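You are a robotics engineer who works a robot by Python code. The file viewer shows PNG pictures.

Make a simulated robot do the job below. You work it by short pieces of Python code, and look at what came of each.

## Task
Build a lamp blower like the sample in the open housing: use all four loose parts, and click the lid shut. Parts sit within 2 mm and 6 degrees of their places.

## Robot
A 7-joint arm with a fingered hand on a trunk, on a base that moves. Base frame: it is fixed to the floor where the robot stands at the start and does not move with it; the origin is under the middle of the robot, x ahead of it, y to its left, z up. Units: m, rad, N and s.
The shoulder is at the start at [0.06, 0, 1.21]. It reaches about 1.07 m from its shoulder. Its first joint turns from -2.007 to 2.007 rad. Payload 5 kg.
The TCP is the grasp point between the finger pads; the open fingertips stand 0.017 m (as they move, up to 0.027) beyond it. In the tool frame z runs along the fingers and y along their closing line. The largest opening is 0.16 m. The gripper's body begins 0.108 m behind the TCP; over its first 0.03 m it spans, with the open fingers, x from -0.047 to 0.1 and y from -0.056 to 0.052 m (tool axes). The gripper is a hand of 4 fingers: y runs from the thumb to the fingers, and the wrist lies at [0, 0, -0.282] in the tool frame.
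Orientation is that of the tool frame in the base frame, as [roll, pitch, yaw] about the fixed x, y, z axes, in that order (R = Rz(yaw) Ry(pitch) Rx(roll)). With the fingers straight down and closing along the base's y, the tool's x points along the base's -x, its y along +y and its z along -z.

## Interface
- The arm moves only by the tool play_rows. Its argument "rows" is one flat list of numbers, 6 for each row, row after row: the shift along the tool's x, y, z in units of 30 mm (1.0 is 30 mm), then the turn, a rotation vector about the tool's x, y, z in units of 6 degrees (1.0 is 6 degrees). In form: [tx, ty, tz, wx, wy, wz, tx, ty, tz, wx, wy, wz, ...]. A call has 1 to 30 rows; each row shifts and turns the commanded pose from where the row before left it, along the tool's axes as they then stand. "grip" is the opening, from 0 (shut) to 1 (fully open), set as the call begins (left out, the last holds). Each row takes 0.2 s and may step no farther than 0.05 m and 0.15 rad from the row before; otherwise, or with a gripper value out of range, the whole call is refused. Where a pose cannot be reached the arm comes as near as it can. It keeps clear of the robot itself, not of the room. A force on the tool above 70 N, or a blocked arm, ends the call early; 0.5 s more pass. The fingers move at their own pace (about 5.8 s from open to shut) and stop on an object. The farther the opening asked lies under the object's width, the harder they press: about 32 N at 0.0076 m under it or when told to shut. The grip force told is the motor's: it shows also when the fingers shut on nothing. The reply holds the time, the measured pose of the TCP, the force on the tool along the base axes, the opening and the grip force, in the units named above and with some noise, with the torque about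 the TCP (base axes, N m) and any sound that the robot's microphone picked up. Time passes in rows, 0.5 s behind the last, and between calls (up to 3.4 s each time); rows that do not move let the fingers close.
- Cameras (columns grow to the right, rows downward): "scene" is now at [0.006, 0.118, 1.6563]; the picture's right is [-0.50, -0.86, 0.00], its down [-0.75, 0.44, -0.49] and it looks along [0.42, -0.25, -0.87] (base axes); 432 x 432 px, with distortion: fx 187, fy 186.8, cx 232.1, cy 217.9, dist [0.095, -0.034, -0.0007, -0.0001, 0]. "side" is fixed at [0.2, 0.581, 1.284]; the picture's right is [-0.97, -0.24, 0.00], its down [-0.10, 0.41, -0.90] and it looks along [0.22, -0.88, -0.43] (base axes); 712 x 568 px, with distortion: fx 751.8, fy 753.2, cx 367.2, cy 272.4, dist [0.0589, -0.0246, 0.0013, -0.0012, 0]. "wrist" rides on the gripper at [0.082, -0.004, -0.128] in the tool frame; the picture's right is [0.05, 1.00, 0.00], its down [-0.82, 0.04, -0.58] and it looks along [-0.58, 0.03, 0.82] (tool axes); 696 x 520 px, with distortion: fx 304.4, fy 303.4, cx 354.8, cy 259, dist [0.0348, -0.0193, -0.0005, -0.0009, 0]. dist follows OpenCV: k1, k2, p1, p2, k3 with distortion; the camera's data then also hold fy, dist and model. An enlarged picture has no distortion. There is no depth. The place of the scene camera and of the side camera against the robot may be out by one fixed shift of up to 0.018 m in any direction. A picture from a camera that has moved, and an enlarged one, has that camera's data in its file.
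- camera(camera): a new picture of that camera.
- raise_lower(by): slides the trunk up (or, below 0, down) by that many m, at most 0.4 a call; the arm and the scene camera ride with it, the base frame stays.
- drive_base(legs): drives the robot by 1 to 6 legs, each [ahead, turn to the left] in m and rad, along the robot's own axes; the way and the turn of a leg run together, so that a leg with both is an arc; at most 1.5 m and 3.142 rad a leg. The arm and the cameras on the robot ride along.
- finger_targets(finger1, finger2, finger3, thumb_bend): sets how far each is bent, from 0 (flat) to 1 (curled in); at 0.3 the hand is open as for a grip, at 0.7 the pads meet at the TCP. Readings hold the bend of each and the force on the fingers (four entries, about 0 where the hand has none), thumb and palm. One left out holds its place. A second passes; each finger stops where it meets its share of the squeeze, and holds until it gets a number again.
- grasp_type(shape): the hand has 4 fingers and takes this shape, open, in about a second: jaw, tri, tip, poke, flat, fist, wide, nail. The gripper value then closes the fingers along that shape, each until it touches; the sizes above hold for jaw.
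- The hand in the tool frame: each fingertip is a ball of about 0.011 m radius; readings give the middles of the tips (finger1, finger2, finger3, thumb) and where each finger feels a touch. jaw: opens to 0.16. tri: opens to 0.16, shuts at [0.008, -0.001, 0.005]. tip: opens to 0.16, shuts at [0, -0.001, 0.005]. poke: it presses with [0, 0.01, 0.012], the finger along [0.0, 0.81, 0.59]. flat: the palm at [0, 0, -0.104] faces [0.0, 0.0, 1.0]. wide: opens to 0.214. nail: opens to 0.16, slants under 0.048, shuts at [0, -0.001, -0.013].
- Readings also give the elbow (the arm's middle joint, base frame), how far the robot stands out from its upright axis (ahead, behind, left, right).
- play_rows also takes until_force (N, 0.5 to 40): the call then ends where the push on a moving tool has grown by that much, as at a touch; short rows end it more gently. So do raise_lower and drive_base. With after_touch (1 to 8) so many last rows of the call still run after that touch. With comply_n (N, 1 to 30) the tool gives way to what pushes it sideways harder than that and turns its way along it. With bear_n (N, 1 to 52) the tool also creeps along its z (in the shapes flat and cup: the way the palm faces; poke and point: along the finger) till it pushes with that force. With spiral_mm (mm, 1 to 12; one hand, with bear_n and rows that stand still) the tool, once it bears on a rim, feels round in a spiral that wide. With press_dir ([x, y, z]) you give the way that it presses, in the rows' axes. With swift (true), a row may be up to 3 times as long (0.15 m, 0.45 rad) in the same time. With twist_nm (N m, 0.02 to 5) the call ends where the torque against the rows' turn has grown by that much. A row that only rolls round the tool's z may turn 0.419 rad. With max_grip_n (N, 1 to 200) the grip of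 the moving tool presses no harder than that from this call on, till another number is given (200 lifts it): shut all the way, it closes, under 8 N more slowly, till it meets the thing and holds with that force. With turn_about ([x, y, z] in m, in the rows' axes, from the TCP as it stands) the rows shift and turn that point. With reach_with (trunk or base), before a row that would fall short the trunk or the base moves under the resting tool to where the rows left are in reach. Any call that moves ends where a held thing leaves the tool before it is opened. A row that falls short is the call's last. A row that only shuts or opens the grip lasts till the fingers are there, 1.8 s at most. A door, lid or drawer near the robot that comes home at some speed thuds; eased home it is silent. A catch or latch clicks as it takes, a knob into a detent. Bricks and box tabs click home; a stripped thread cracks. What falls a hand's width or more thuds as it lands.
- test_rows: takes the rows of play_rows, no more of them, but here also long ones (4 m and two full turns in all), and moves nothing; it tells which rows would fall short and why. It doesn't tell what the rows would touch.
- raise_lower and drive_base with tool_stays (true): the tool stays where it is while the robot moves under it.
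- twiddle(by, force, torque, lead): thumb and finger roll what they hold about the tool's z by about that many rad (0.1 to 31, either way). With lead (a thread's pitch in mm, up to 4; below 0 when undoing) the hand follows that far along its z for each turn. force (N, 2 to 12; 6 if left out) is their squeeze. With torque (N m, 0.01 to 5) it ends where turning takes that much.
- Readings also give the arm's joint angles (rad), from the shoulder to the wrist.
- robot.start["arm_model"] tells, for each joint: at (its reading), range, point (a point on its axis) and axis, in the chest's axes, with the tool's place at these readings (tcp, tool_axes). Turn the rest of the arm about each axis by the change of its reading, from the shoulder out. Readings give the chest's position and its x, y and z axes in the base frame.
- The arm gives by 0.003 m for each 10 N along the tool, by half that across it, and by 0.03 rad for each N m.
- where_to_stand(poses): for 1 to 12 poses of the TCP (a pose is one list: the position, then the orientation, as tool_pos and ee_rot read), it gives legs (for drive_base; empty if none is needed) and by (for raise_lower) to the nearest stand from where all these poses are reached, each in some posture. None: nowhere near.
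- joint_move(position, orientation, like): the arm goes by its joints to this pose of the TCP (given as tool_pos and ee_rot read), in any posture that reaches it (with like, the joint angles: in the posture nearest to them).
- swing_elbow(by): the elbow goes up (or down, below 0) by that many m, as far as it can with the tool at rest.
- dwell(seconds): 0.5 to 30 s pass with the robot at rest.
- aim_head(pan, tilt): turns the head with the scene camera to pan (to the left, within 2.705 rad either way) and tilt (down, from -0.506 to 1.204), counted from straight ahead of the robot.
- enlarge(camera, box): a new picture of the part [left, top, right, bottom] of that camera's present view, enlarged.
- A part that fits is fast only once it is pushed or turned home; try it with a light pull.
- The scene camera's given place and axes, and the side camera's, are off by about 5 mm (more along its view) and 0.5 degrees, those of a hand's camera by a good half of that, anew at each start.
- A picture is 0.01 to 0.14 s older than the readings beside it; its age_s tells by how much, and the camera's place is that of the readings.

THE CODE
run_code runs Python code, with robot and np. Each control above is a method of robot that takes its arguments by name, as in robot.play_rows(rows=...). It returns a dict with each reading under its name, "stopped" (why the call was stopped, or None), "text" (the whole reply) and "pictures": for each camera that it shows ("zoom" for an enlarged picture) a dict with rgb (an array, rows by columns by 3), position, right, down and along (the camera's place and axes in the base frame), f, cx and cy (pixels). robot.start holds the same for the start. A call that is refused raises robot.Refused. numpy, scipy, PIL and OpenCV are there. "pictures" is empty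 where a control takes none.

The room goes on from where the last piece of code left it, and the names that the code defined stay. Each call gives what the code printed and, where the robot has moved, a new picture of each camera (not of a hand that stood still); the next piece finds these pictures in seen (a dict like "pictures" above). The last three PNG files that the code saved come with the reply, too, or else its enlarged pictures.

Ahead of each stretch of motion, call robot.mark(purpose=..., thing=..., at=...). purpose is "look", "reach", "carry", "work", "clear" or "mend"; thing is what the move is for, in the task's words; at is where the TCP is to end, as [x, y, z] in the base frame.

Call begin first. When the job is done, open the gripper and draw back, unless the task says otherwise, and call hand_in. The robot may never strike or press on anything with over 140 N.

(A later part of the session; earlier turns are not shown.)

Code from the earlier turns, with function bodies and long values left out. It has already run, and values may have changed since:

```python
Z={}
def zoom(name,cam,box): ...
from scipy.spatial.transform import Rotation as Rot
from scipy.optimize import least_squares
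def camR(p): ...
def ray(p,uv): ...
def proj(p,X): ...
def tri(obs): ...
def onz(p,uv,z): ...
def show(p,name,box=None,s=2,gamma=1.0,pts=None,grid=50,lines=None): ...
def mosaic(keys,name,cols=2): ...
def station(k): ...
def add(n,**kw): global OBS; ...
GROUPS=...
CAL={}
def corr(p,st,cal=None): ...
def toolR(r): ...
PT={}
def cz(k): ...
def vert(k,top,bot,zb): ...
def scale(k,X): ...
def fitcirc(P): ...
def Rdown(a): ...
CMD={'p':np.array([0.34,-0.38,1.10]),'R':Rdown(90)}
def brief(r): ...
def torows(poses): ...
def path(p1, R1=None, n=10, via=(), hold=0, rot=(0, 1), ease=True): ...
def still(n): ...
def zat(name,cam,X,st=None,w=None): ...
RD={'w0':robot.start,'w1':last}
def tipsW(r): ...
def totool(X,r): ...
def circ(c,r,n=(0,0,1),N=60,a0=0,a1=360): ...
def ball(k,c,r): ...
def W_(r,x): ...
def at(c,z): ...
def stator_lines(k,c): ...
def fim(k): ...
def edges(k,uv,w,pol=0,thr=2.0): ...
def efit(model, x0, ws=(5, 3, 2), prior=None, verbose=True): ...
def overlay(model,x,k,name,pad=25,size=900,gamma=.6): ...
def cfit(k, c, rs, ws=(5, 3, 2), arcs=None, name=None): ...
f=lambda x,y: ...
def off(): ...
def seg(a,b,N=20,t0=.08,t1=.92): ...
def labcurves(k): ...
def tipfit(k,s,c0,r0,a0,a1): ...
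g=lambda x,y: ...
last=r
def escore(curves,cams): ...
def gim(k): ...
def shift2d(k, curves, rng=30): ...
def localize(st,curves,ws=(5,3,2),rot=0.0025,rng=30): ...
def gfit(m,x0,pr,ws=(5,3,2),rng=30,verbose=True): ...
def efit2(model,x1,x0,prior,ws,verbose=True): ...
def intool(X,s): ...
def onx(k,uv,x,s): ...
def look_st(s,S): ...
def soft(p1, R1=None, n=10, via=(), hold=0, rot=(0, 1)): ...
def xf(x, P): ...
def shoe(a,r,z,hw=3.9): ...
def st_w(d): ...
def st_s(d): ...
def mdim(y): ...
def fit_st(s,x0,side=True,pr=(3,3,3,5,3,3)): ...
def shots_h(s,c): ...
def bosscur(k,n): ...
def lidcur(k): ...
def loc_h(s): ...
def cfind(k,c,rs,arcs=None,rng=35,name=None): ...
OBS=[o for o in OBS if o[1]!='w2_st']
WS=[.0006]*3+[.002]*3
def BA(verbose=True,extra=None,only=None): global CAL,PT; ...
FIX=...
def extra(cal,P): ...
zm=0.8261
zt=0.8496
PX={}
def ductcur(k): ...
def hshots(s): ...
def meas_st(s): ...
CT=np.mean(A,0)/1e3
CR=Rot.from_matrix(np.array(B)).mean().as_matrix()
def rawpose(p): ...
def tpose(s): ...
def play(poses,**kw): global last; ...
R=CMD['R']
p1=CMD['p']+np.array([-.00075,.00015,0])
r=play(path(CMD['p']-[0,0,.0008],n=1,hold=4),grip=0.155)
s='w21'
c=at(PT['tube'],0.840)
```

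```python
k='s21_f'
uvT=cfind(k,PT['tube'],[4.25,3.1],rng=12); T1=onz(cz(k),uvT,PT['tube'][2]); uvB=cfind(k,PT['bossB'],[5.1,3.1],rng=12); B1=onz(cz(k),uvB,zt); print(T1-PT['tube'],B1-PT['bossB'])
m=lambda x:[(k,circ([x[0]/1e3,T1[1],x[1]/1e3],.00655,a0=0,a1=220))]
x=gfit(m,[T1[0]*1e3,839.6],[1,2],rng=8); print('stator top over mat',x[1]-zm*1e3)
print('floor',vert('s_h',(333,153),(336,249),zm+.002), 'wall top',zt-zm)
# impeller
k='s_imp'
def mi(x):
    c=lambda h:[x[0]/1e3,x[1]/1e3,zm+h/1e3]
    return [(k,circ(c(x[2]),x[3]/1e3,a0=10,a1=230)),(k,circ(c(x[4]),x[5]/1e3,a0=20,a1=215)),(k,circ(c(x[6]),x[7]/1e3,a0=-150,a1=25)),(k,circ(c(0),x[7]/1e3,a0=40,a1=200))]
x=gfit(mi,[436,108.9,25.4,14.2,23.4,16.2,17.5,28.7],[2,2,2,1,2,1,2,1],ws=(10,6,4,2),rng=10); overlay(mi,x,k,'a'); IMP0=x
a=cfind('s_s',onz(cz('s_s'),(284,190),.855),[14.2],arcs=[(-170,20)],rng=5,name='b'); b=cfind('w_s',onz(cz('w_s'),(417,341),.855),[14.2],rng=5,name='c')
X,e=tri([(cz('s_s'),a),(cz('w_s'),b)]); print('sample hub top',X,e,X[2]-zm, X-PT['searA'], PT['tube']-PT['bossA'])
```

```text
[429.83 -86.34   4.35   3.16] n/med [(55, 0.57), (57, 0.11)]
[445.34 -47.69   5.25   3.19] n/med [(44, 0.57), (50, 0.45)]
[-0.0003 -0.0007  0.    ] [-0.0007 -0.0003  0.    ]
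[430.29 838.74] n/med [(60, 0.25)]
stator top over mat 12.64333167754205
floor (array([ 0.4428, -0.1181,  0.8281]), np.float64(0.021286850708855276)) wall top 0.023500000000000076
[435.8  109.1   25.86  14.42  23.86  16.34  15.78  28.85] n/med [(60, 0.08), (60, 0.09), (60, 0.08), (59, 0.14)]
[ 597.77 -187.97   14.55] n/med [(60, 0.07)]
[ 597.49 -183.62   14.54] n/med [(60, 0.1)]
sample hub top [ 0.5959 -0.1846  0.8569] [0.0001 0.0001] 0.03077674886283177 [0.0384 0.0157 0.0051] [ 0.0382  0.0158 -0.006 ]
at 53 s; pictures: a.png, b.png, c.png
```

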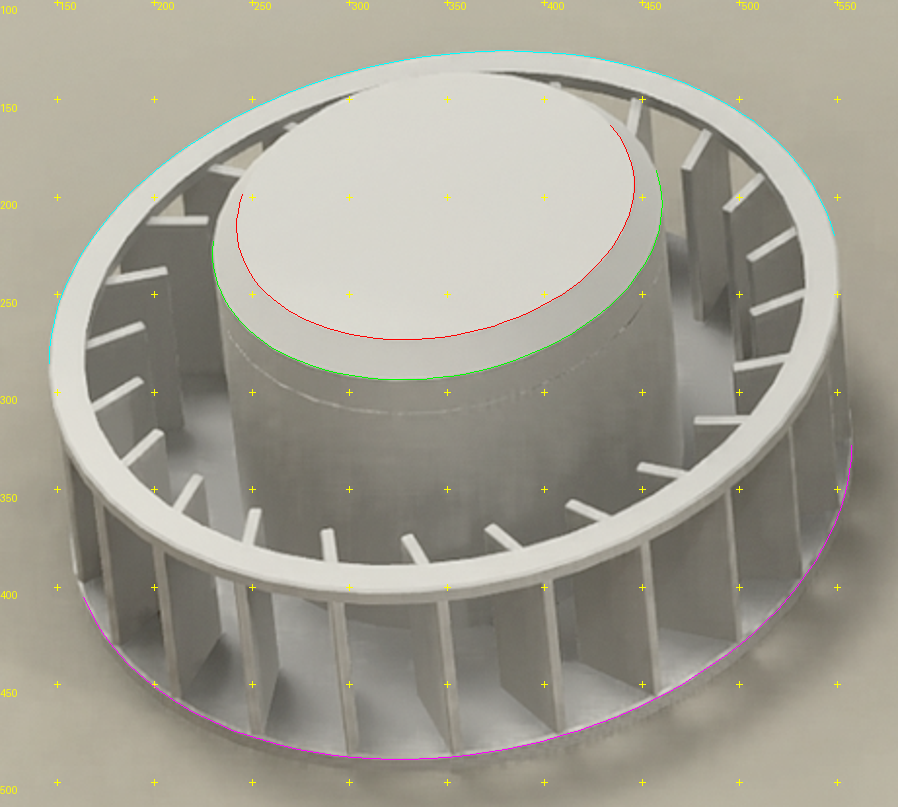

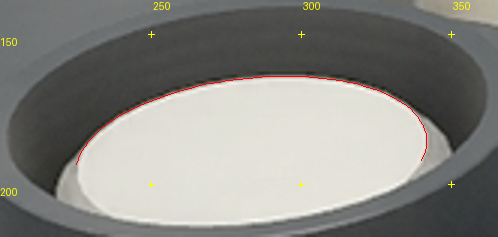

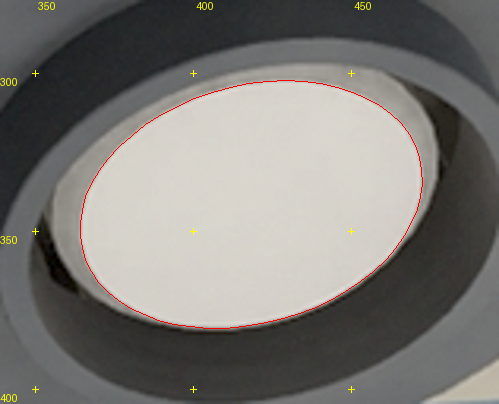

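```python
R=CMD['R']; p0=CMD['p'].copy(); I0=np.array([.4358,.1090,zm+.02586])
tgt=at(I0,0.864)+0.002*R[:,1]-np.array([.0008,-.001,0])
robot.mark(purpose='reach',thing='impeller (loose part)',at=at(tgt,0.845).tolist())
r=play(soft(tgt,n=17,via=[at(p0,0.905),at(tgt,0.90)])); print(r['bend'],r['fingertips'])
s='w22'; RD[s]=last
zat(s+'_i','wrist',I0-[0,0,.008],s,w=160); zat(s+'_bB','wrist',PT['bossB'],s); zat(s+'_d','wrist',(PT['dn1']+PT['df2'])/2,s); zat('s22_h','side',PT['tube']); zat('s22_i','side',I0)
mosaic([s+'_i',s+'_bB',s+'_d','s22_h'],'a')
```

```text
t 56.8 stopped None pos [0.4371, 0.11, 0.8633] az -22.85 z [-0.0002  0.0012 -1.    ] F [-0.4, 0.1, 0.0] T [-0.03, -0.02, 0.01] gap 0.0256 ff 0.1 [0.0, 0.0, 0.0, 0.1, 0.0, 0.0]
[0.02, 0.69, 0.02, 0.54] [[0.0301, 0.1243, -0.0134], [-0.0001, 0.0228, -0.0125], [-0.03, 0.1235, -0.0145], [0.0003, -0.0258, -0.0142]]
at 57 s; pictures: scene, wrist, side, a.png
```

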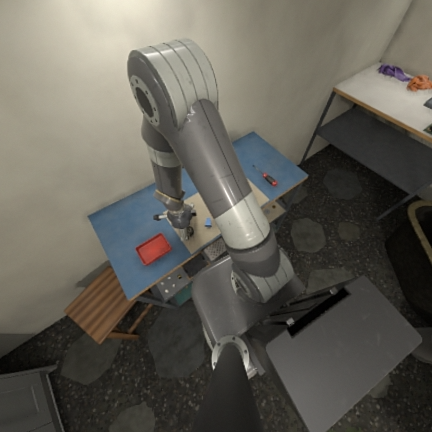

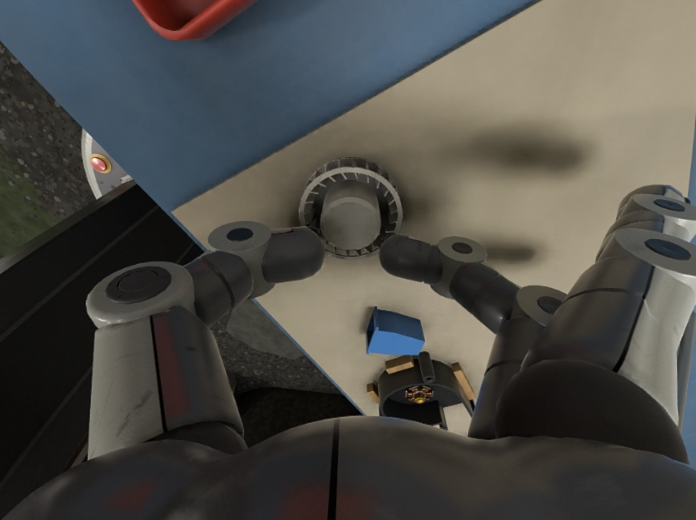

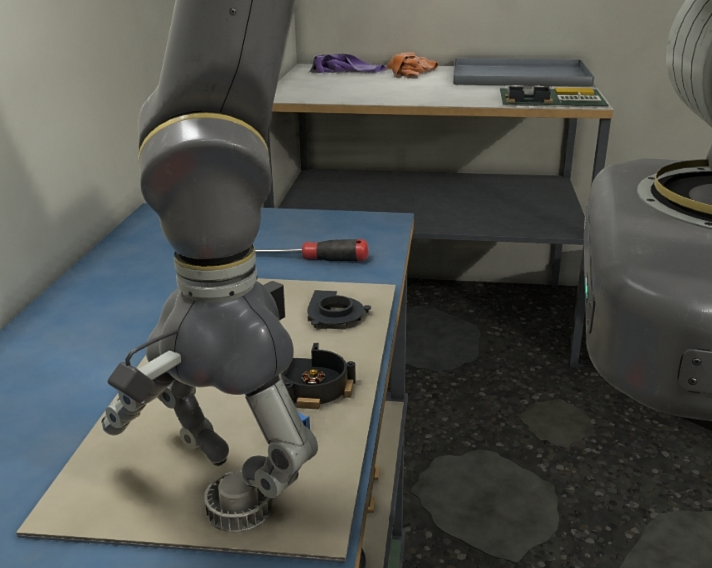

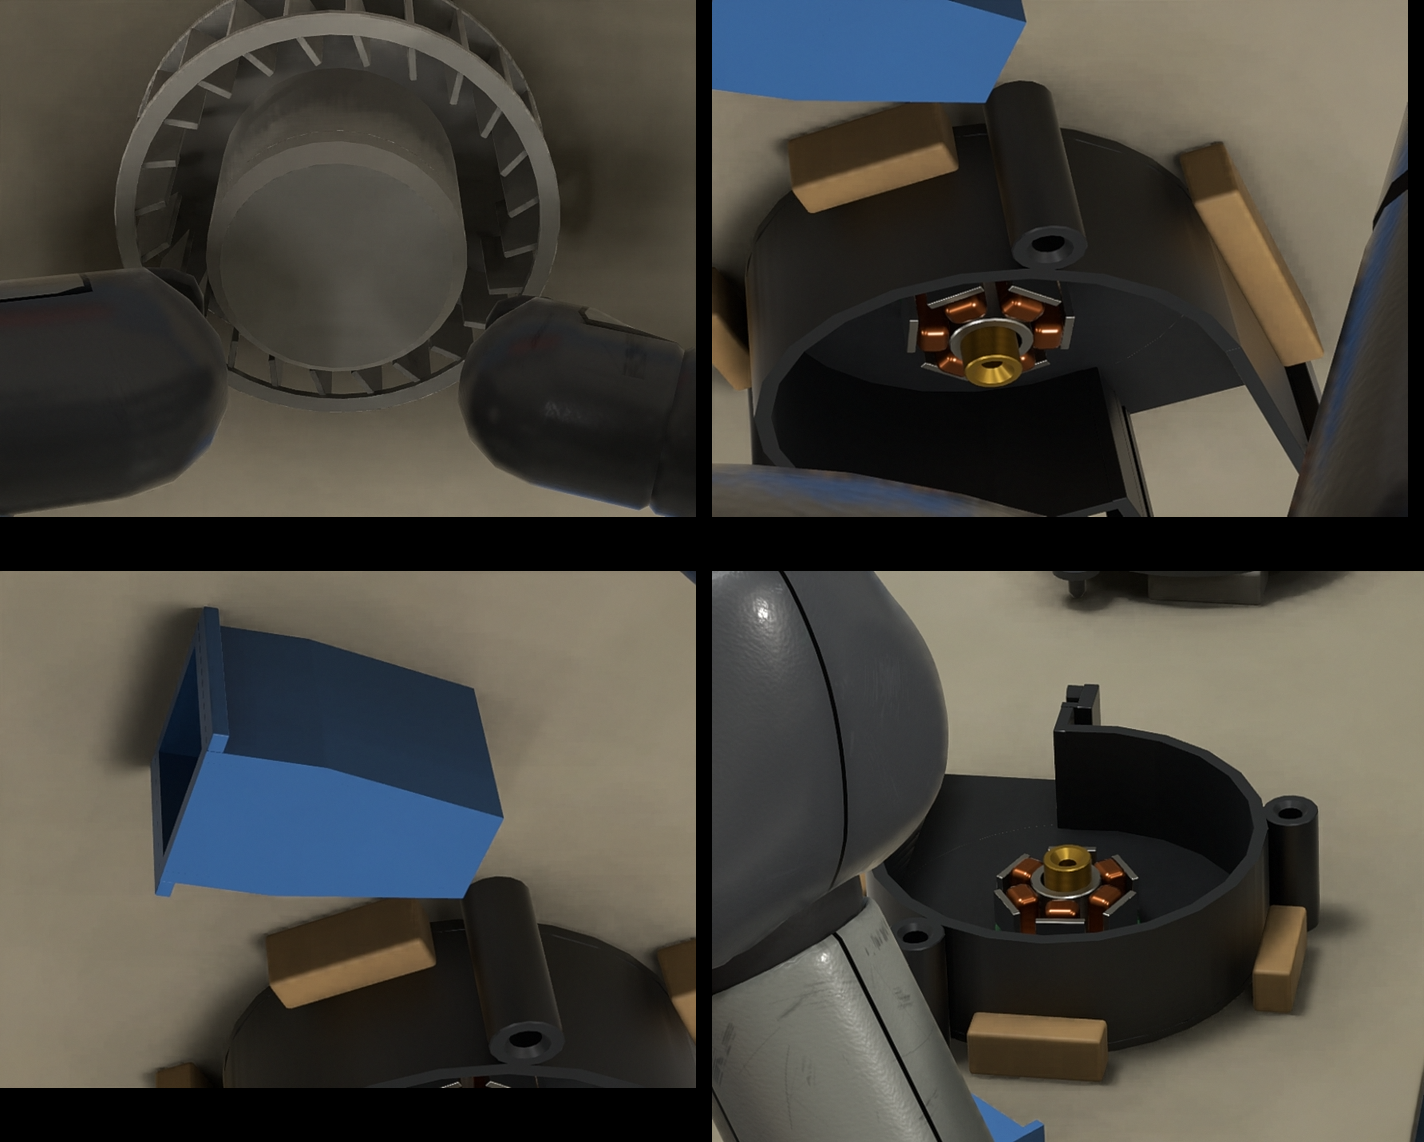

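```python
s='w22'; CAL[s]=np.zeros(6)
add('tube2',s22_h=cfind('s22_h',T1,[4.3,3.12],rng=8),w22_bB=cfind('w22_bB',onz(cz('w22_bB'),(280,367),T1[2]),[4.2,3.12],rng=6))
add('bossB2',s22_h=cfind('s22_h',B1,[5.1,3.2],rng=6),w22_bB=cfind('w22_bB',onz(cz('w22_bB'),(338,247),zt),[4.95,3.2],rng=6))
add('dn1',w22_d=(464,327.5));add('dn2',w22_d=(503,247.5));add('df1',w22_d=(156.5,323))
OBS=[o for o in OBS if not(o[0]=='imp' and o[1]=='s_i')]
add('imp',s_imp=proj(cz('s_imp'),[IMP0[0]/1e3,IMP0[1]/1e3,zm+IMP0[2]/1e3])[0],w22_i=cfind('w22_i',onz(cz('w22_i'),(337,267),I0[2]),[14.45],rng=6,name='b'))
add('ring',s_imp=proj(cz('s_imp'),[IMP0[0]/1e3,IMP0[1]/1e3,zm+IMP0[6]/1e3])[0],w22_i=cfind('w22_i',onz(cz('w22_i'),(338,225),zm+.0158),[28.85],rng=14,name='c'))
GROUPS[4].append('bossB2'); GROUPS.append(['tube','tube2'])
RAW={}
def raw(s):
    if s not in RAW: RAW[s]=rawpose(Z[next(k for k in Z if k[0]=='w' and station(k)==s)])
    return RAW[s]
def extra(cal,P):
    return np.concatenate([(proj(corr(Z[k],station(k),cal),raw(s)[0]+cal[s][:3]+Rot.from_rotvec(cal[s][3:]).as_matrix()@raw(s)[1]@np.array(X))[0]-uv)/sg for k,s,X,uv,sg in FIX])
CAM2TCP=-CR.T@CT
BA(True,extra)
print(intool(PT['imp'],s)*1e3,tpose(s)[0],CMD['p'])
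```

```text
[429.77 -85.45   4.45   3.18] n/med [(58, 0.57), (45, 0.28)]
[429.99 -82.56   4.43   3.36] n/med [(58, 0.19), (31, 0.39)]
[445.52 -46.83   5.29   3.08] n/med [(41, 0.38), (39, 0.34)]
[445.55 -44.45   5.07   3.17] n/med [(51, 0.8), (49, 0.2)]
[435.3  111.86  14.46] n/med [(48, 0.12)]
[435.36 112.01  28.93] n/med [(45, 0.31)]
he [ 1.84  1.69 -3.08 -4.85 -0.88  2.22]
f_side [-1.79]
f_scene [-0.74]
f_w [0.66]
scene [-8.67  6.04 14.7  -1.63  5.09 -3.65]
side [ 2.26  0.61 11.59  3.53 -4.61  0.37]
w0 [ 0.08 -0.48  0.31 -0.78  0.95 -0.35]
w1 [-0.42  0.64 -0.64  0.25 -0.9  -1.83]
w12 [-0.47  0.    0.13 -0.07 -0.76  0.33]
w17 [ 1.38  0.51 -0.02 -1.99  0.01 -0.97]
w22 [-0.13 -0.7   0.1  -0.56  0.28  1.18]
bossA [ 392.4  -100.49  848.75] c_a:[ 1.5 -1.3] s_h:[0.2 0.1] w0b_h:[0.1 0.3]
bossB [446.77 -46.59 848.77] c_a:[0.8 0.2] s_h:[ 0.6 -0.3] w1_h:[ 0.1 -0.2] w17_bB:[ 0.2 -0.2] w12_h:[-0.1  0.1]
bossB2 [446.11 -45.83 848.86] s22_h:[0.3 0.1] w22_bB:[ 0.2 -0.1]
df1 [407.74  -0.56 846.45] s_d:[-0.4 -0.3] w_d:[-0.2 -0.5] w22_d:[-0.2 -0.2]
df2 [423.93  25.74 846.35] s_d:[-0. -0.] w_d:[-0.  -0.1]
dn1 [444.75 -15.06 846.4 ] s_d:[ 0.3 -0.7] w1_d:[ 0.5 -0. ] w17_d:[ 0.1 -0.4] w22_d:[-0.8  0.1]
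dn2 [453.09  -1.48 846.17] s_d:[-0.6 -0.1] w1_d:[-0.5  0.1] w17_d:[-0.2  0.4] w22_d:[ 0.9 -0.5]
earA [ 412.44 -259.32  835.01] c_a:[0.  0.2] s_l:[-0.1  0.1] w_l:[ 0.2 -0.3] w1_l:[ 0.4 -0.1] w17_l:[-0.1  0.1]
earB [ 466.87 -205.27  834.96] c_a:[ 0.  -0.2] s_l:[0.2 0.4] w_l:[ 0.2 -0.2] w17_l:[0.3 0.2]
imp [436.25 111.9  852.51] c_b:[-0.8  1.8] s_imp:[-0.  0.] w22_i:[0. 0.]
lab1 [ 548.62 -235.96  825.28] s_s:[0.3 0.4] w_s:[-0.2  0.2] c_a:[-1.1 -0.3] w1_lab:[ 0.  -0.1]
lab2 [ 536.74 -237.54  825.32] s_s:[-0.4  0.4] w_s:[-0.1 -0.7] c_a:[-0.1 -1.2] w1_lab:[0.  0.1] w12_lab:[0. 0.]
lab3 [ 527.92 -168.06  825.3 ] s_s:[-1.   0.4] w_s:[-0.3 -0.6] c_a:[1.2 0. ] w1_lab:[-0.2  0.4] w12_lab:[ 0.1 -0.2]
lab4 [ 539.74 -166.7   825.2 ] s_s:[-0.6 -0.1] w_s:[-0.9  0.4] c_a:[0.6 1.6] w1_lab:[-0.2 -0.2] w12_lab:[-0.4  0.1]
lc1 [ 493.94 -290.43  834.92] s_l:[-0.1 -0.5] w_l:[-0.1 -0.1] c_a:[-0.8  0.4] w1_l:[-0.2 -0.3]
lc2 [ 463.45 -294.33  834.93] s_l:[-0.9 -0.2] w_l:[-0.3 -0.5] c_a:[-0.  -1.2] w1_l:[-0.3  0.3] w17_l:[-0.2 -0.2]
m1 [ 393.99 -351.27  825.05] s_m1:[ 1.  -0.3] w_m1:[0.2 0.9] c_a:[-0.6  0.3]
m2 [ 670.92 -315.65  825.11] s_m2:[-0.1 -0.4] w_m2:[ 0.3 -0.1] c_a:[ 0.8 -0.2]
m3 [607.81 179.4  825.17] s_m3:[0.1 0. ] w_m3:[0.1 0.3]
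m4 [331.09 144.71 825.19] s_m4:[ 0.1 -0. ] c_b:[-1.5 -0.9]
ring [436.26 111.99 842.46] s_imp:[-0.3  0.3] w22_i:[-0.1  0.4]
sd1 [ 636.09 -265.13  848.92] s_s:[-0.1 -0.1] w_s:[-0.  -0.2]
sd2 [ 620.31 -267.31  848.9 ] s_s:[0.4 0.3] w_s:[-0.   0.6]
searA [ 558.04 -200.26  851.01] s_s:[0.3 0.7] w_s:[ 0.5 -0.2] w1_lab:[0.2 0.2] w12_lab:[0.2 0.1]
searB [ 612.58 -146.37  851.03] s_s:[0.2 0.3] w_s:[-0.   0.4]
stator [563.22 -92.12 836.46] c_a:[-0.   0.8] s_s:[ 0.1 -0. ] s_st:[ 0.1 -0.2] w1_st:[ 0.1 -0.1]
tube [430.69 -84.83 842.73] c_a:[0.  0.2] s_h:[ 0.5 -0.1] w0b_h:[0.3 0.2] w12_h:[ 0.2 -0.2]
tube2 [430.33 -84.63 842.63] s22_h:[-0.1  0.4] w22_bB:[0.  0.5]
[ 1.7825 -1.8264 10.656 ] [0.4373 0.1095 0.8632] [0.4368 0.1092 0.864 ]
at 57 s; pictures: b.png, c.png
```

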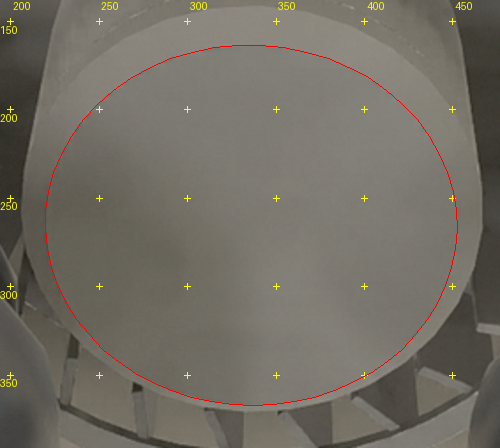

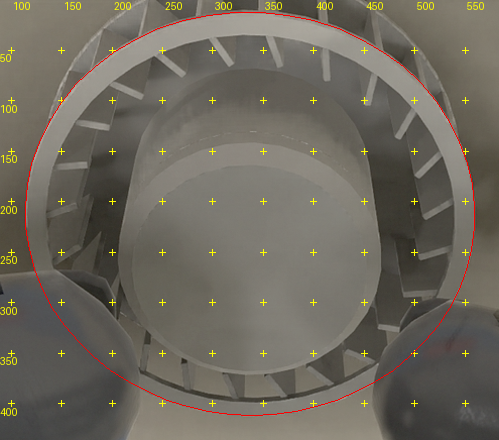

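```python
zm=0.8252; zt=0.8488
for s in ['w14','w16','w18']:
    CAL[s]=np.zeros(6); t,R=tpose(s); m,x=fit_st(s,list((t+R@[0,-.001 if s=='w14' else -.0035,-.0047])*1e3)+[-20,0,0],side=False)
e=intool(PT['imp'],'w22'); print(e)
```

```text
[566.11 -91.86 837.55 -22.56  -0.13  -0.14] n/med [(29, 0.45), (54, 0.33), (37, 0.2), (14, 0.07), (14, 0.03), (14, 0.22), (14, 0.29), (14, 0.29), (14, 0.47)]
w14 top in tool [ 1.2915 -0.2145 -4.6273] bottom [ 1.2943 -0.2248  6.6727]
[563.06 -89.6  847.67 -19.99  -0.48  -1.05] n/med [(28, 0.36), (55, 0.42), (38, 0.2), (14, 0.14), (14, 0.18), (14, 0.07), (14, 0.13), (14, 0.22), (14, 0.59)]
w16 top in tool [ 1.732  -2.912  -4.9139] bottom [ 1.719  -2.7201  6.3844]
[428.88 -85.55 854.72 -20.07  -2.38  -0.08] n/med [(30, 0.93), (59, 0.54), (36, 0.83), (0, None), (0, None), (14, 0.12), (14, 0.26), (14, 0.13), (13, 0.22)]
w18 top in tool [ 0.2056 -2.9056 -2.4313] bottom [-0.2215 -2.6817  8.8584]
[ 0.0018 -0.0018  0.0107]
at 57 s; pictures: none, as the robot has not moved
```

```python
R=CMD['R']; p0=CMD['p'].copy(); tgt=p0+0.0018*R[:,0]+0.0005*R[:,1]-np.array([0,0,.0177])
robot.mark(purpose='reach',thing='impeller (loose part)',at=tgt.tolist())
r=play(soft(tgt,n=8,via=[at(tgt,p0[2]-.003)]),grip=0.225,until_force=4); print(r['fingertips'])
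# impeller frame: origin at hub top
def imp_w(az): return [circ([0,0,0],.01446,a0=az-65,a1=az+65,N=40),circ([0,0,0],.01446,a0=az+130,a1=az+230,N=30),circ([0,0,-.002],.01638,a0=az-55,a1=az+55,N=40),circ([0,0,-.002],.01638,a0=az+135,a1=az+225,N=30),circ([0,0,-.01008],.0289,a0=az-65,a1=az+65),circ([0,0,-.01008],.0289,a0=az+155,a1=az+205,N=30)]
def imp_s(az): return [circ([0,0,0],.01446,a0=az-70,a1=az+0,N=30),circ([0,0,-.002],.01638,a0=az-70,a1=az+0,N=30),circ([0,0,-.01008],.0289,a0=az-90,a1=az+10),circ([0,0,-.02586],.0289,a0=az-70,a1=az+60)]
def fit_imp(s,x0,side=True,pr=(3,3,3,.01,3,3),base=True):
    m=lambda x:[(s+'_i',xf(x,P)) for P in imp_w(67)]+([('s'+s[1:]+'_i',xf(x,P)) for P in imp_s(112)[:4 if base else 3]] if side else [])
    x=gfit(m,x0,pr,ws=(6,4,2.5,2),rng=25); t,R=tpose(s)
    print(s,'top in tool',intool(x[:3]/1e3,s)*1e3,'bottom',intool(xf(x,[0,0,-.026]),s)*1e3); return m,x
def look_imp(s,ct,side=False):
    RD[s]=last; c=W_(last,ct); zat(s+'_i','wrist',c-[0,0,.008],s,w=180); zat('s'+s[1:]+'_i','side',c-[0,0,.008]); CAL[s]=np.zeros(6)
    t,R=tpose(s); m,x=fit_imp(s,list((t+R@np.array(ct))*1e3)+[0,0,0],side=side); mosaic([s+'_i','s'+s[1:]+'_i'],'a'); return m,x
m,x=look_imp('w23',[0,-.0023,-.007]); overlay(m,x,'w23_i','b',size=600)
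e=intool(x[:3]/1e3,'w23')
if abs(e[0])<.0008 and abs(e[1]+.0023)<.0015 and abs(e[2]+.007)<.001:
    r=play(still(8),grip=0.0,max_grip_n=5); print(r['bend'],r['fingertips'],r.get('touch'))
    m,x=look_imp('w24',[0,-.0027,-.007])
```

```text
t 58.8 stopped None pos [0.4375, 0.1115, 0.8455] az -22.85 z [-0.0002  0.0012 -1.    ] F [-0.2, -0.7, -0.2] T [-0.02, -0.01, -0.02] gap 0.034 ff 0.1 [0.1, 0.0, 0.0, 0.0, 0.1, 0.1]
[[0.0301, 0.1243, -0.0134], [0.0004, 0.0282, -0.0118], [-0.03, 0.1235, -0.0145], [-0.0003, -0.0304, -0.0141]]
[435.98 111.82 851.86   0.     0.2   -0.16] n/med [(20, 0.19), (20, 0.17), (40, 0.25), (27, 0.18), (43, 0.31), (30, 0.25)]
w23 top in tool [ 0.1615 -2.0465 -6.6331] bottom [ 0.3147 -2.0185 19.3664]
t 61.2 stopped None pos [0.4372, 0.1117, 0.846] az -22.85 z [-0.0002  0.0012 -1.    ] F [-0.4, 0.7, 2.1] T [0.02, -0.01, 0.01] gap 0.0239 ff 5.3 [0.0, 4.0, 0.0, 0.0, 4.6, 0.0]
[0.22, 0.7, 0.22, 0.54] [[0.0295, 0.1012, 0.0024], [-0.0002, 0.0213, -0.0126], [-0.0299, 0.1016, 0.0026], [0.0002, -0.0252, -0.0141]] [None, [-0.0015, 0.0154, -0.003], None, [0.0005, -0.0166, -0.0014]]
[436.32 111.88 851.83  -0.     0.25  -0.16] n/med [(30, 0.16), (25, 0.23), (35, 0.23), (26, 0.15), (49, 0.24), (30, 0.31)]
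w24 top in tool [ 0.2688 -1.4076 -6.1161] bottom [ 0.4398 -1.3843 19.8833]
at 61 s; pictures: scene, wrist, side, b.png, a.png
```

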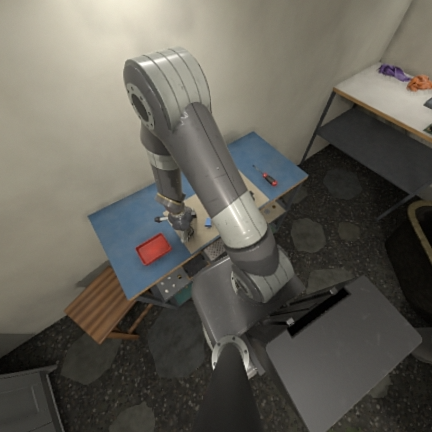

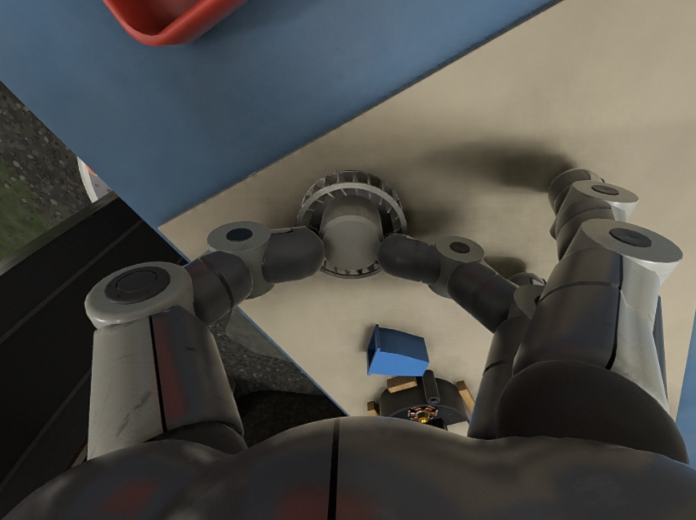

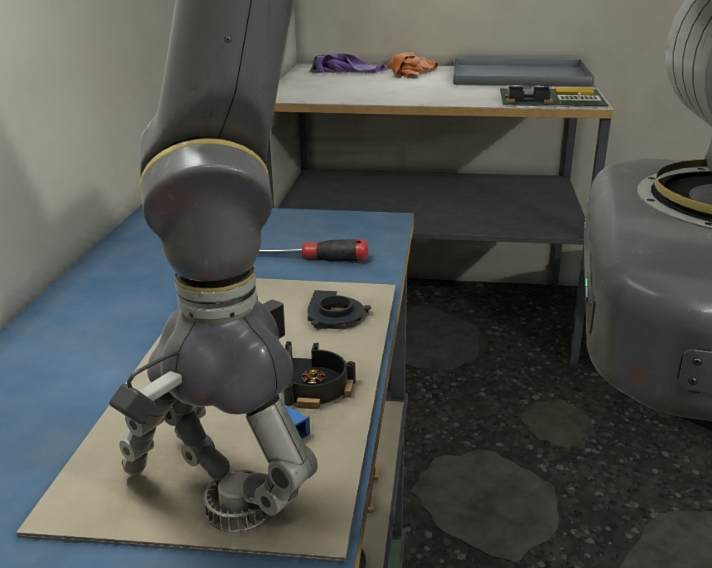

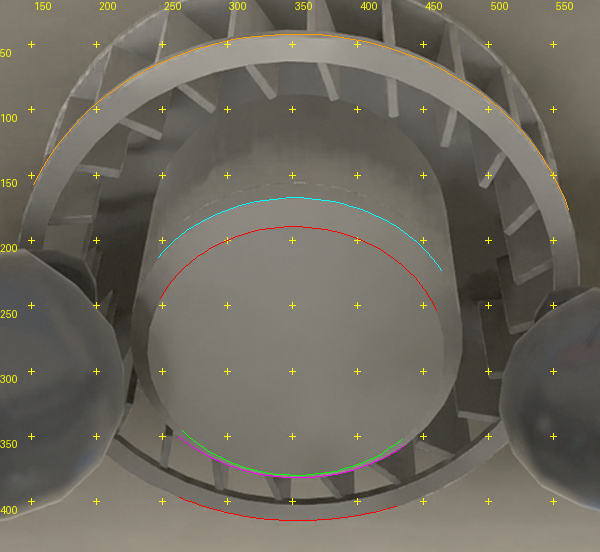

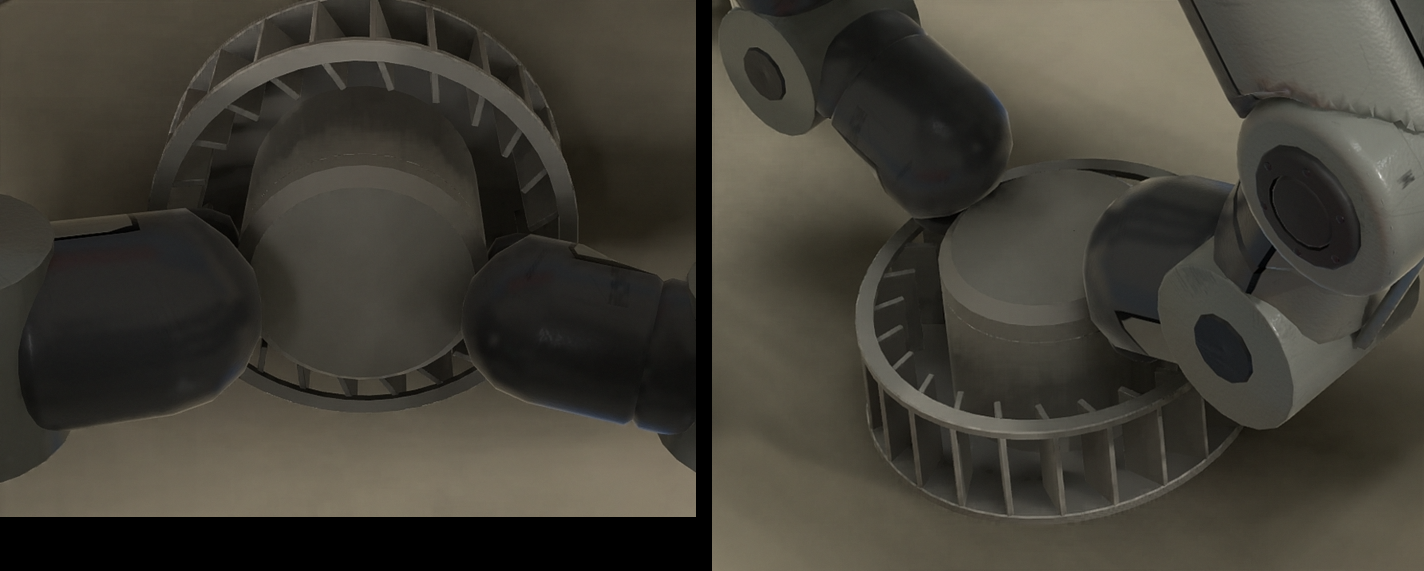

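```python
R=CMD['R']; p0=CMD['p'].copy()
tgt=at(PT['tube2'],0.8700)-R@np.array([.0003,-.0017,0])-np.array([.0003,-.0002,0])
robot.mark(purpose='carry',thing='impeller (loose part)',at=at(tgt,0.85).tolist())
P=[(p0+[0,0,d],R) for d in [.001,.004]]
save=CMD['p']; CMD['p']=P[-1][0]; P+=soft(tgt,n=19,via=[at(p0,0.915),at(tgt,0.915)]); CMD['p']=save
r=play(P); print(r['bend'],r['fingertips'],r.get('touch'))
PX['dk1']=onz(cz('w17_d'),(134,315.3),PT['dn1'][2])
def corner(k,X,A,B,L=.008,rng=40):
    # pixel of a corner X with edges toward A and B
    u=lambda P:X+(P-X)/np.linalg.norm(P-X)*min(L,np.linalg.norm(P-X))
    m=lambda x:[(k,seg(X,u(P))+[x[0]/1e3,x[1]/1e3,0]) for P in(A,B)]
    x=gfit(m,[0,0],[9,9],rng=rng,verbose=False); return proj(cz(k),X+[x[0]/1e3,x[1]/1e3,0])[0]
def locpts(s,obs):
    def res(x):
        cal=dict(CAL); cal[s]=x/1e3
        return np.concatenate([(proj(corr(Z[k],s,cal),X)[0]-uv)/.6 for k,X,uv in obs]+[x/1e3/np.array(WS)])
    o=least_squares(res,np.zeros(6),loss='soft_l1',f_scale=2); CAL[s]=o.x/1e3; print(s,o.x.round(2),'res',(res(o.x)[:-6]*.6).round(1))
def hshots(s,boss):
    RD[s]=last; CAL[s]=np.zeros(6)
    zat(s+'_bB','wrist',boss,s); zat(s+'_l','wrist',(PT['earA']+PT['earB'])/2,s); zat(s+'_d','wrist',PT['dn1'],s)
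    obs=[(s+'_bB',boss,cfind(s+'_bB',boss,[3.2,4.92]))]
    k=s+'_l'; sh=shift2d(k,lidcur(k),25)
    for n in['earA','earB']: obs.append((k,PT[n],cfind(k,onz(cz(k),proj(cz(k),PT[n])[0]+sh,PT[n][2]),[5.16],rng=2)))
    locpts(s,obs)
    obs.append((s+'_d',PT['dn1'],corner(s+'_d',PT['dn1'],PT['dn2'],PX['dk1'],rng=6)))
    locpts(s,obs); print('tcp',tpose(s)[0],'cmd',CMD['p'])
def meas_imp(s,ct=[.0003,-.0017,-.006]):
    hshots(s,PT['bossB2']); t,R=tpose(s); c=t+R@ct
    zat(s+'_i','wrist',c-[0,0,.008],s,w=180); zat('s'+s[1:]+'_i','side',c-[0,0,.012])
    m,x=fit_imp(s,list(c*1e3)+[0,0,0],side=False); print('bottom - tube',(xf(x,[0,0,-.0273])-PT['tube2'])*1e3)
    m,x=fit_imp(s,x,side=True,base=False); d=xf(x,[0,0,-.0273])-PT['tube2']; print('bottom - tube',d*1e3,'top',x[:3]-PT['tube2']*1e3)
    overlay(m,x,s+'_i','a',size=700); overlay(m,x,'s'+s[1:]+'_i','b',size=800,pad=200); return x
if not r['stopped']: x=meas_imp('w25')
```

```text
t 65.6 stopped None pos [0.4324, -0.0851, 0.8717] az -22.85 z [-0.0002  0.0012 -1.    ] F [-0.1, 0.7, 0.1] T [0.02, -0.01, -0.03] gap 0.023 ff 5.4 [0.0, 4.4, 0.1, 0.1, 4.4, 0.0]
[0.22, 0.7, 0.23, 0.54] [[0.0305, 0.0997, 0.0014], [0.0008, 0.0224, -0.0106], [-0.0311, 0.0993, 0.0022], [0.0002, -0.0259, -0.014]] [None, [-0.0014, 0.0152, -0.0028], None, [0.0013, -0.0173, -0.0007]]
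[446.57 -46.75   3.23   4.94] n/med [(60, 0.21), (52, 0.31)]
[ 412.98 -259.81    5.18] n/med [(50, 0.08)]
[ 467.43 -205.89    5.2 ] n/med [(50, 0.1)]
w25 [-0.47  0.95  0.1  -1.02  0.17 -0.26] res [-0.  -0.1  0.4 -0.  -0.4  0.2]
w25 [-0.6   0.68 -0.62 -3.9  -0.31  0.43] res [ 0.3 -2.  -0.1 -0.1  0.1  0.5 -0.3  0.9]
tcp [ 0.4317 -0.0853  0.8697] cmd [ 0.4315 -0.0854  0.87  ]
[430.63 -84.61 875.25   0.     0.19   0.76] n/med [(32, 0.2), (5, 0.31), (39, 0.22), (30, 0.17), (49, 0.19), (29, 0.38)]
w25 top in tool [ 0.2487 -1.2281 -5.582 ] bottom [ 0.2809 -1.6005 20.4153]
bottom - tube [-0.0633  0.1154  5.3179]
[430.72 -84.41 875.7   -0.     0.25   0.26] n/med [(31, 0.44), (10, 1.55), (39, 0.19), (29, 0.49), (46, 0.38), (29, 0.3), (30, 0.73), (30, 0.66), (58, 0.42)]
w25 top in tool [ 0.4657 -1.2229 -6.0367] bottom [ 0.6123 -1.3946 19.9623]
bottom - tube [0.2675 0.343  5.7698] top [ 0.389   0.2258 33.0693]
at 66 s; pictures: scene, wrist, side, a.png, b.png
```

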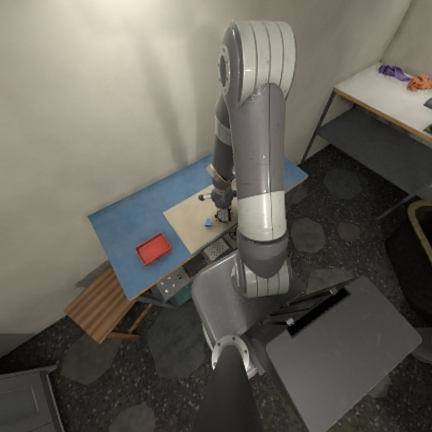

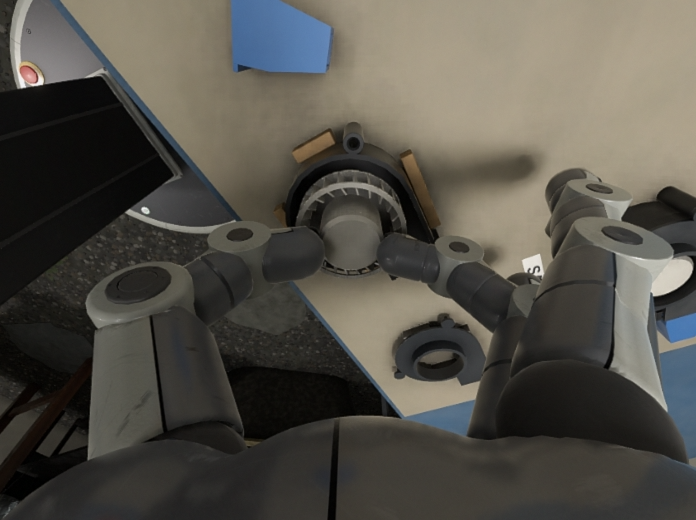

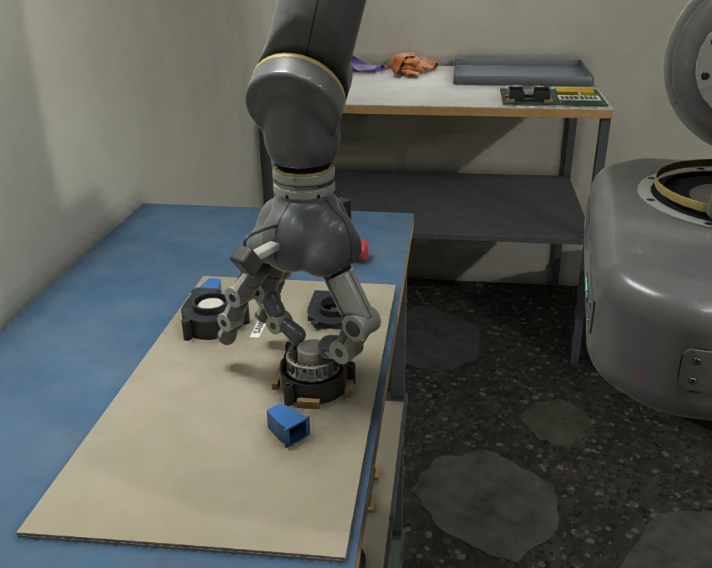

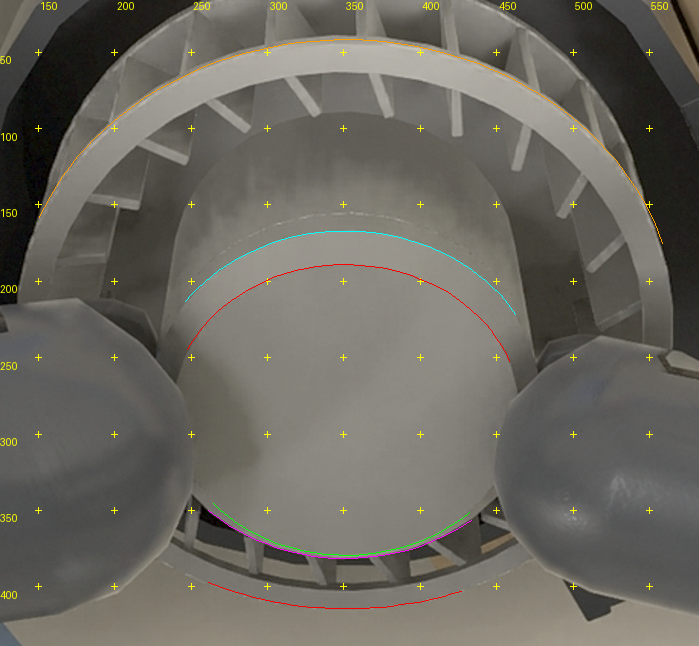

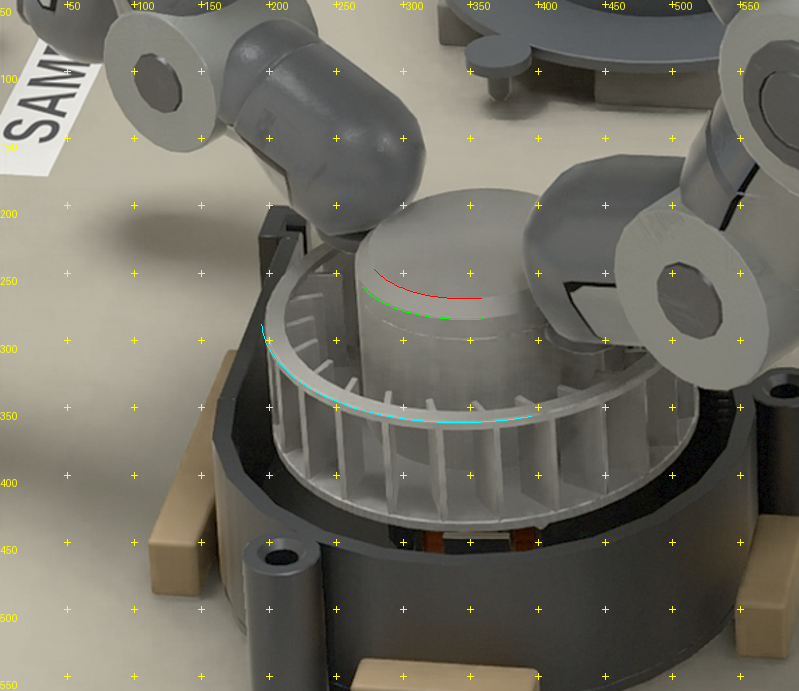

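```python
R=CMD['R']; p1=CMD['p']+np.array([-.0002,-.0002,0])
dz=list(np.cumsum([.0008,.0014]+[.0016]*9+[.0012,.0008,.0006,.0005,.0005,.0005,.0005]))
robot.mark(purpose='carry',thing='impeller (loose part)',at=(p1-[0,0,.0197]).tolist())
r=play([(p1-[0,0,d],R) for d in dz],until_force=3); print(r['bend'],r['fingertips'],r.get('touch'))
x=meas_imp('w26'); print('hub top over mat',x[2]-zm*1e3)
```

```text
t 69.5 stopped stopped in row 17: the force on the tool changed by as much as was asked; the commanded pose now lies on the row's line, as far along as the tool got pos [0.4328, -0.0855, 0.8505] az -22.85 z [-0.0002  0.0012 -1.    ] F [-0.5, 0.1, 0.2] T [0.03, 0.02, -0.01] gap 0.0231 ff 5.0 [0.0, 4.9, 0.0, 0.1, 4.8, 0.1]
[0.22, 0.7, 0.23, 0.54] [[0.0305, 0.0997, 0.0014], [0.0008, 0.0224, -0.0106], [-0.0311, 0.0993, 0.0022], [0.0002, -0.0259, -0.014]] [None, [-0.0009, 0.0144, -0.0019], None, [0.0016, -0.0178, -0.0008]]
[445.64 -46.15   3.26   4.98] n/med [(60, 0.2), (51, 0.3)]
[ 412.14 -260.54    5.22] n/med [(51, 0.06)]
[ 466.84 -205.99    5.23] n/med [(50, 0.08)]
w26 [ 0.33  0.2  -0.47  0.33 -0.73 -1.77] res [ 0.1 -0.1  0.5 -0.3 -0.6  0.5]
w26 [ 0.29 -0.35 -1.93 -6.34 -3.14 -2.24] res [-2.7 -0.6  0.1 -0.5  0.2  0.8  1.2  0.3]
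tcp [ 0.4319 -0.0856  0.8499] cmd [ 0.4313 -0.0856  0.8505]
[430.7  -84.93 855.5   -0.     1.09   0.08] n/med [(26, 0.17), (12, 1.32), (40, 0.2), (30, 0.2), (59, 0.17), (30, 0.1)]
w26 top in tool [ 0.1426 -1.3178 -5.5685] bottom [ 0.7334 -1.6287 20.4229]
bottom - tube [  0.3316   0.2273 -14.4244]
[430.84 -84.58 856.36   0.     1.46  -0.41] n/med [(27, 0.56), (20, 0.78), (40, 0.55), (30, 1.11), (58, 0.39), (30, 0.29), (20, 0.51), (29, 0.72), (52, 0.39)]
w26 top in tool [ 0.5118 -1.32   -6.4284] bottom [ 1.3403 -1.4903 19.5579]
bottom - tube [  0.7066   0.7456 -13.5621] top [ 0.509   0.0524 13.7284]
hub top over mat 31.161094378443977
at 69 s; pictures: scene, wrist, side, a.png, b.png
```

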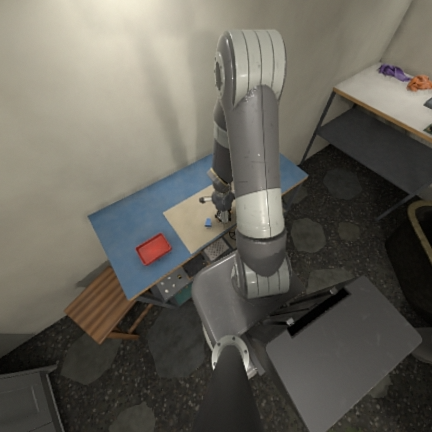

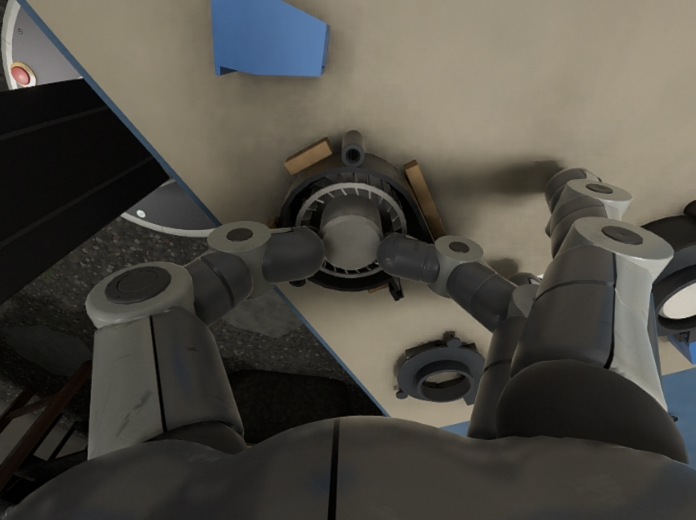

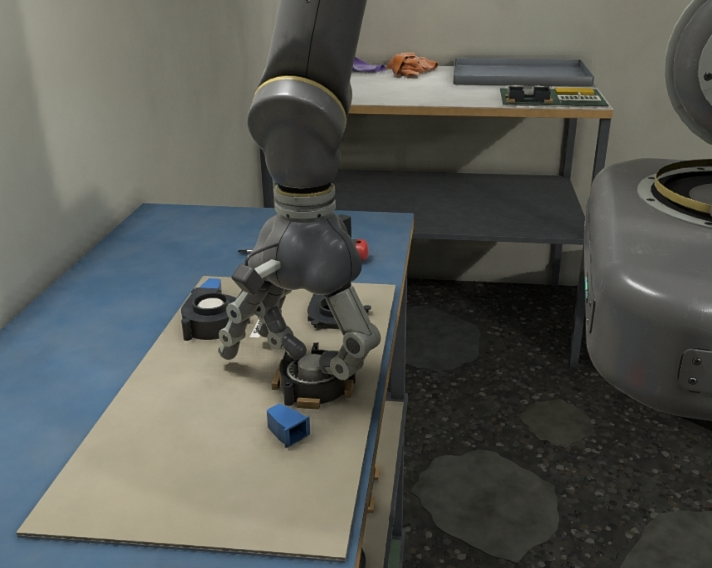

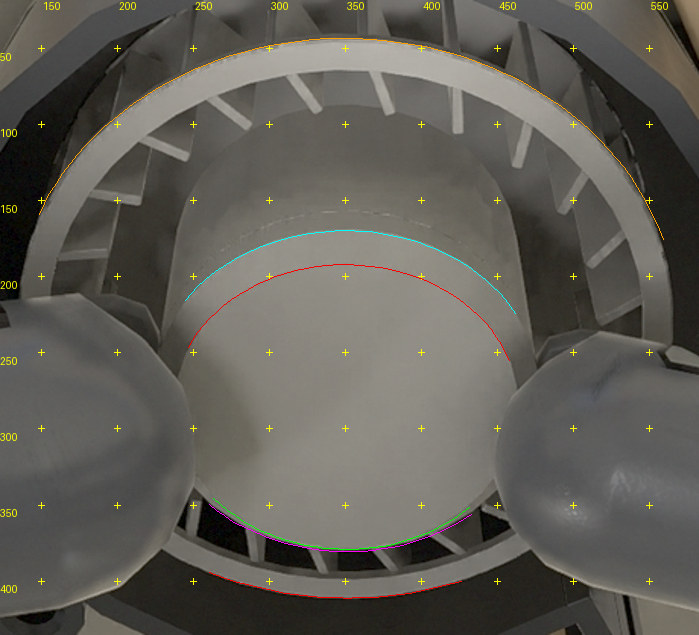

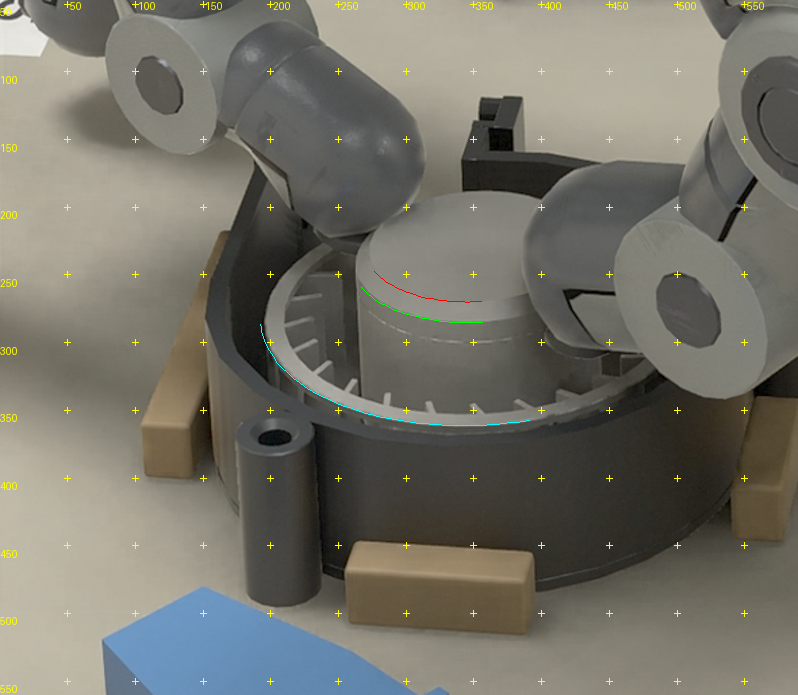

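```python
A,B,T=PT['bossA'],PT['bossB'],PT['tube']
ang=lambda d:np.degrees(np.arctan2(d[1],d[0]))
print('boss az',ang(A-T),ang(B-T),np.hypot(*(A-T)[:2]),np.hypot(*(B-T)[:2]),'AB',ang(B-A),'mat',ang(PT['m2']-PT['m1']),'lid AB',ang(PT['earB']-PT['earA']),'lid end',ang(PT['lc1']-PT['lc2']))
H0=ang(PT['m2']-PT['m1'])
def inH(X,T=T,a=H0): return (Rot.from_euler('z',-a,degrees=True).apply(np.array(X)-at(T,zm))*1e3).round(1)
f=lambda x,y:(150+x/4-.37,80+y/4-.37)
for nm,uv in [('L out near',(106,153)),('L out far',(145,60)),('L in far',(198,62)),('L lip tip far',(259,73)),('L lip tip near',(246,123)),('L lip root near',(190,121)),('L inner tip far',(235,139)),('R out near',(882,193)),('R out far',(913,101)),('R in far',(858,99)),('R lip tip far',(790,104)),('R lip near',(784,153)),('R lip root',(832,156)),('R inner far',(766,172)),('tongue',(730,288))]:
    print(nm,inH(onz(cz('s_h'),f(*uv),zt)))
print('floor end',inH(onz(cz('s_h'),f(500,471),zm+.002)))
show(Z['w0b_h'],'a',box=[70,240,210,340],s=8,gamma=.5,grid=10)
show(Z['w22_d'],'b',box=[130,20,350,340],s=3,gamma=.7,grid=20)
show(Z['w25_l'],'c',s=1.5,gamma=.6)
```

```text
boss az -157.75962658288515 67.1908422799711 0.04136373948236235 0.04148107832414677 AB 44.74918100435084 mat 7.3287370454183876 lid AB 44.79789245388396 lid end 7.294526836739647
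L out near [ 40.3 -43.1  23.6]
L out far [ 40.2 -51.9  23.6]
L in far [ 37.6 -52.   23.6]
L lip tip far [ 34.5 -51.3  23.6]
L lip tip near [ 34.2 -46.6  23.6]
L lip root near [ 36.9 -46.5  23.6]
L inner tip far [ 34.4 -45.1  23.6]
R out near [  2.6 -43.4  23.6]
R out far [  2.6 -52.   23.6]
R in far [  5.3 -51.9  23.6]
R lip tip far [  8.5 -51.1  23.6]
R lip near [  7.9 -46.5  23.6]
R lip root [  5.6 -46.5  23.6]
R inner far [  8.5 -44.7  23.6]
tongue [  8.3 -34.   23.6]
floor end [ 23.6 -51.    2. ]
at 69 s; pictures: a.png, b.png, c.png
```

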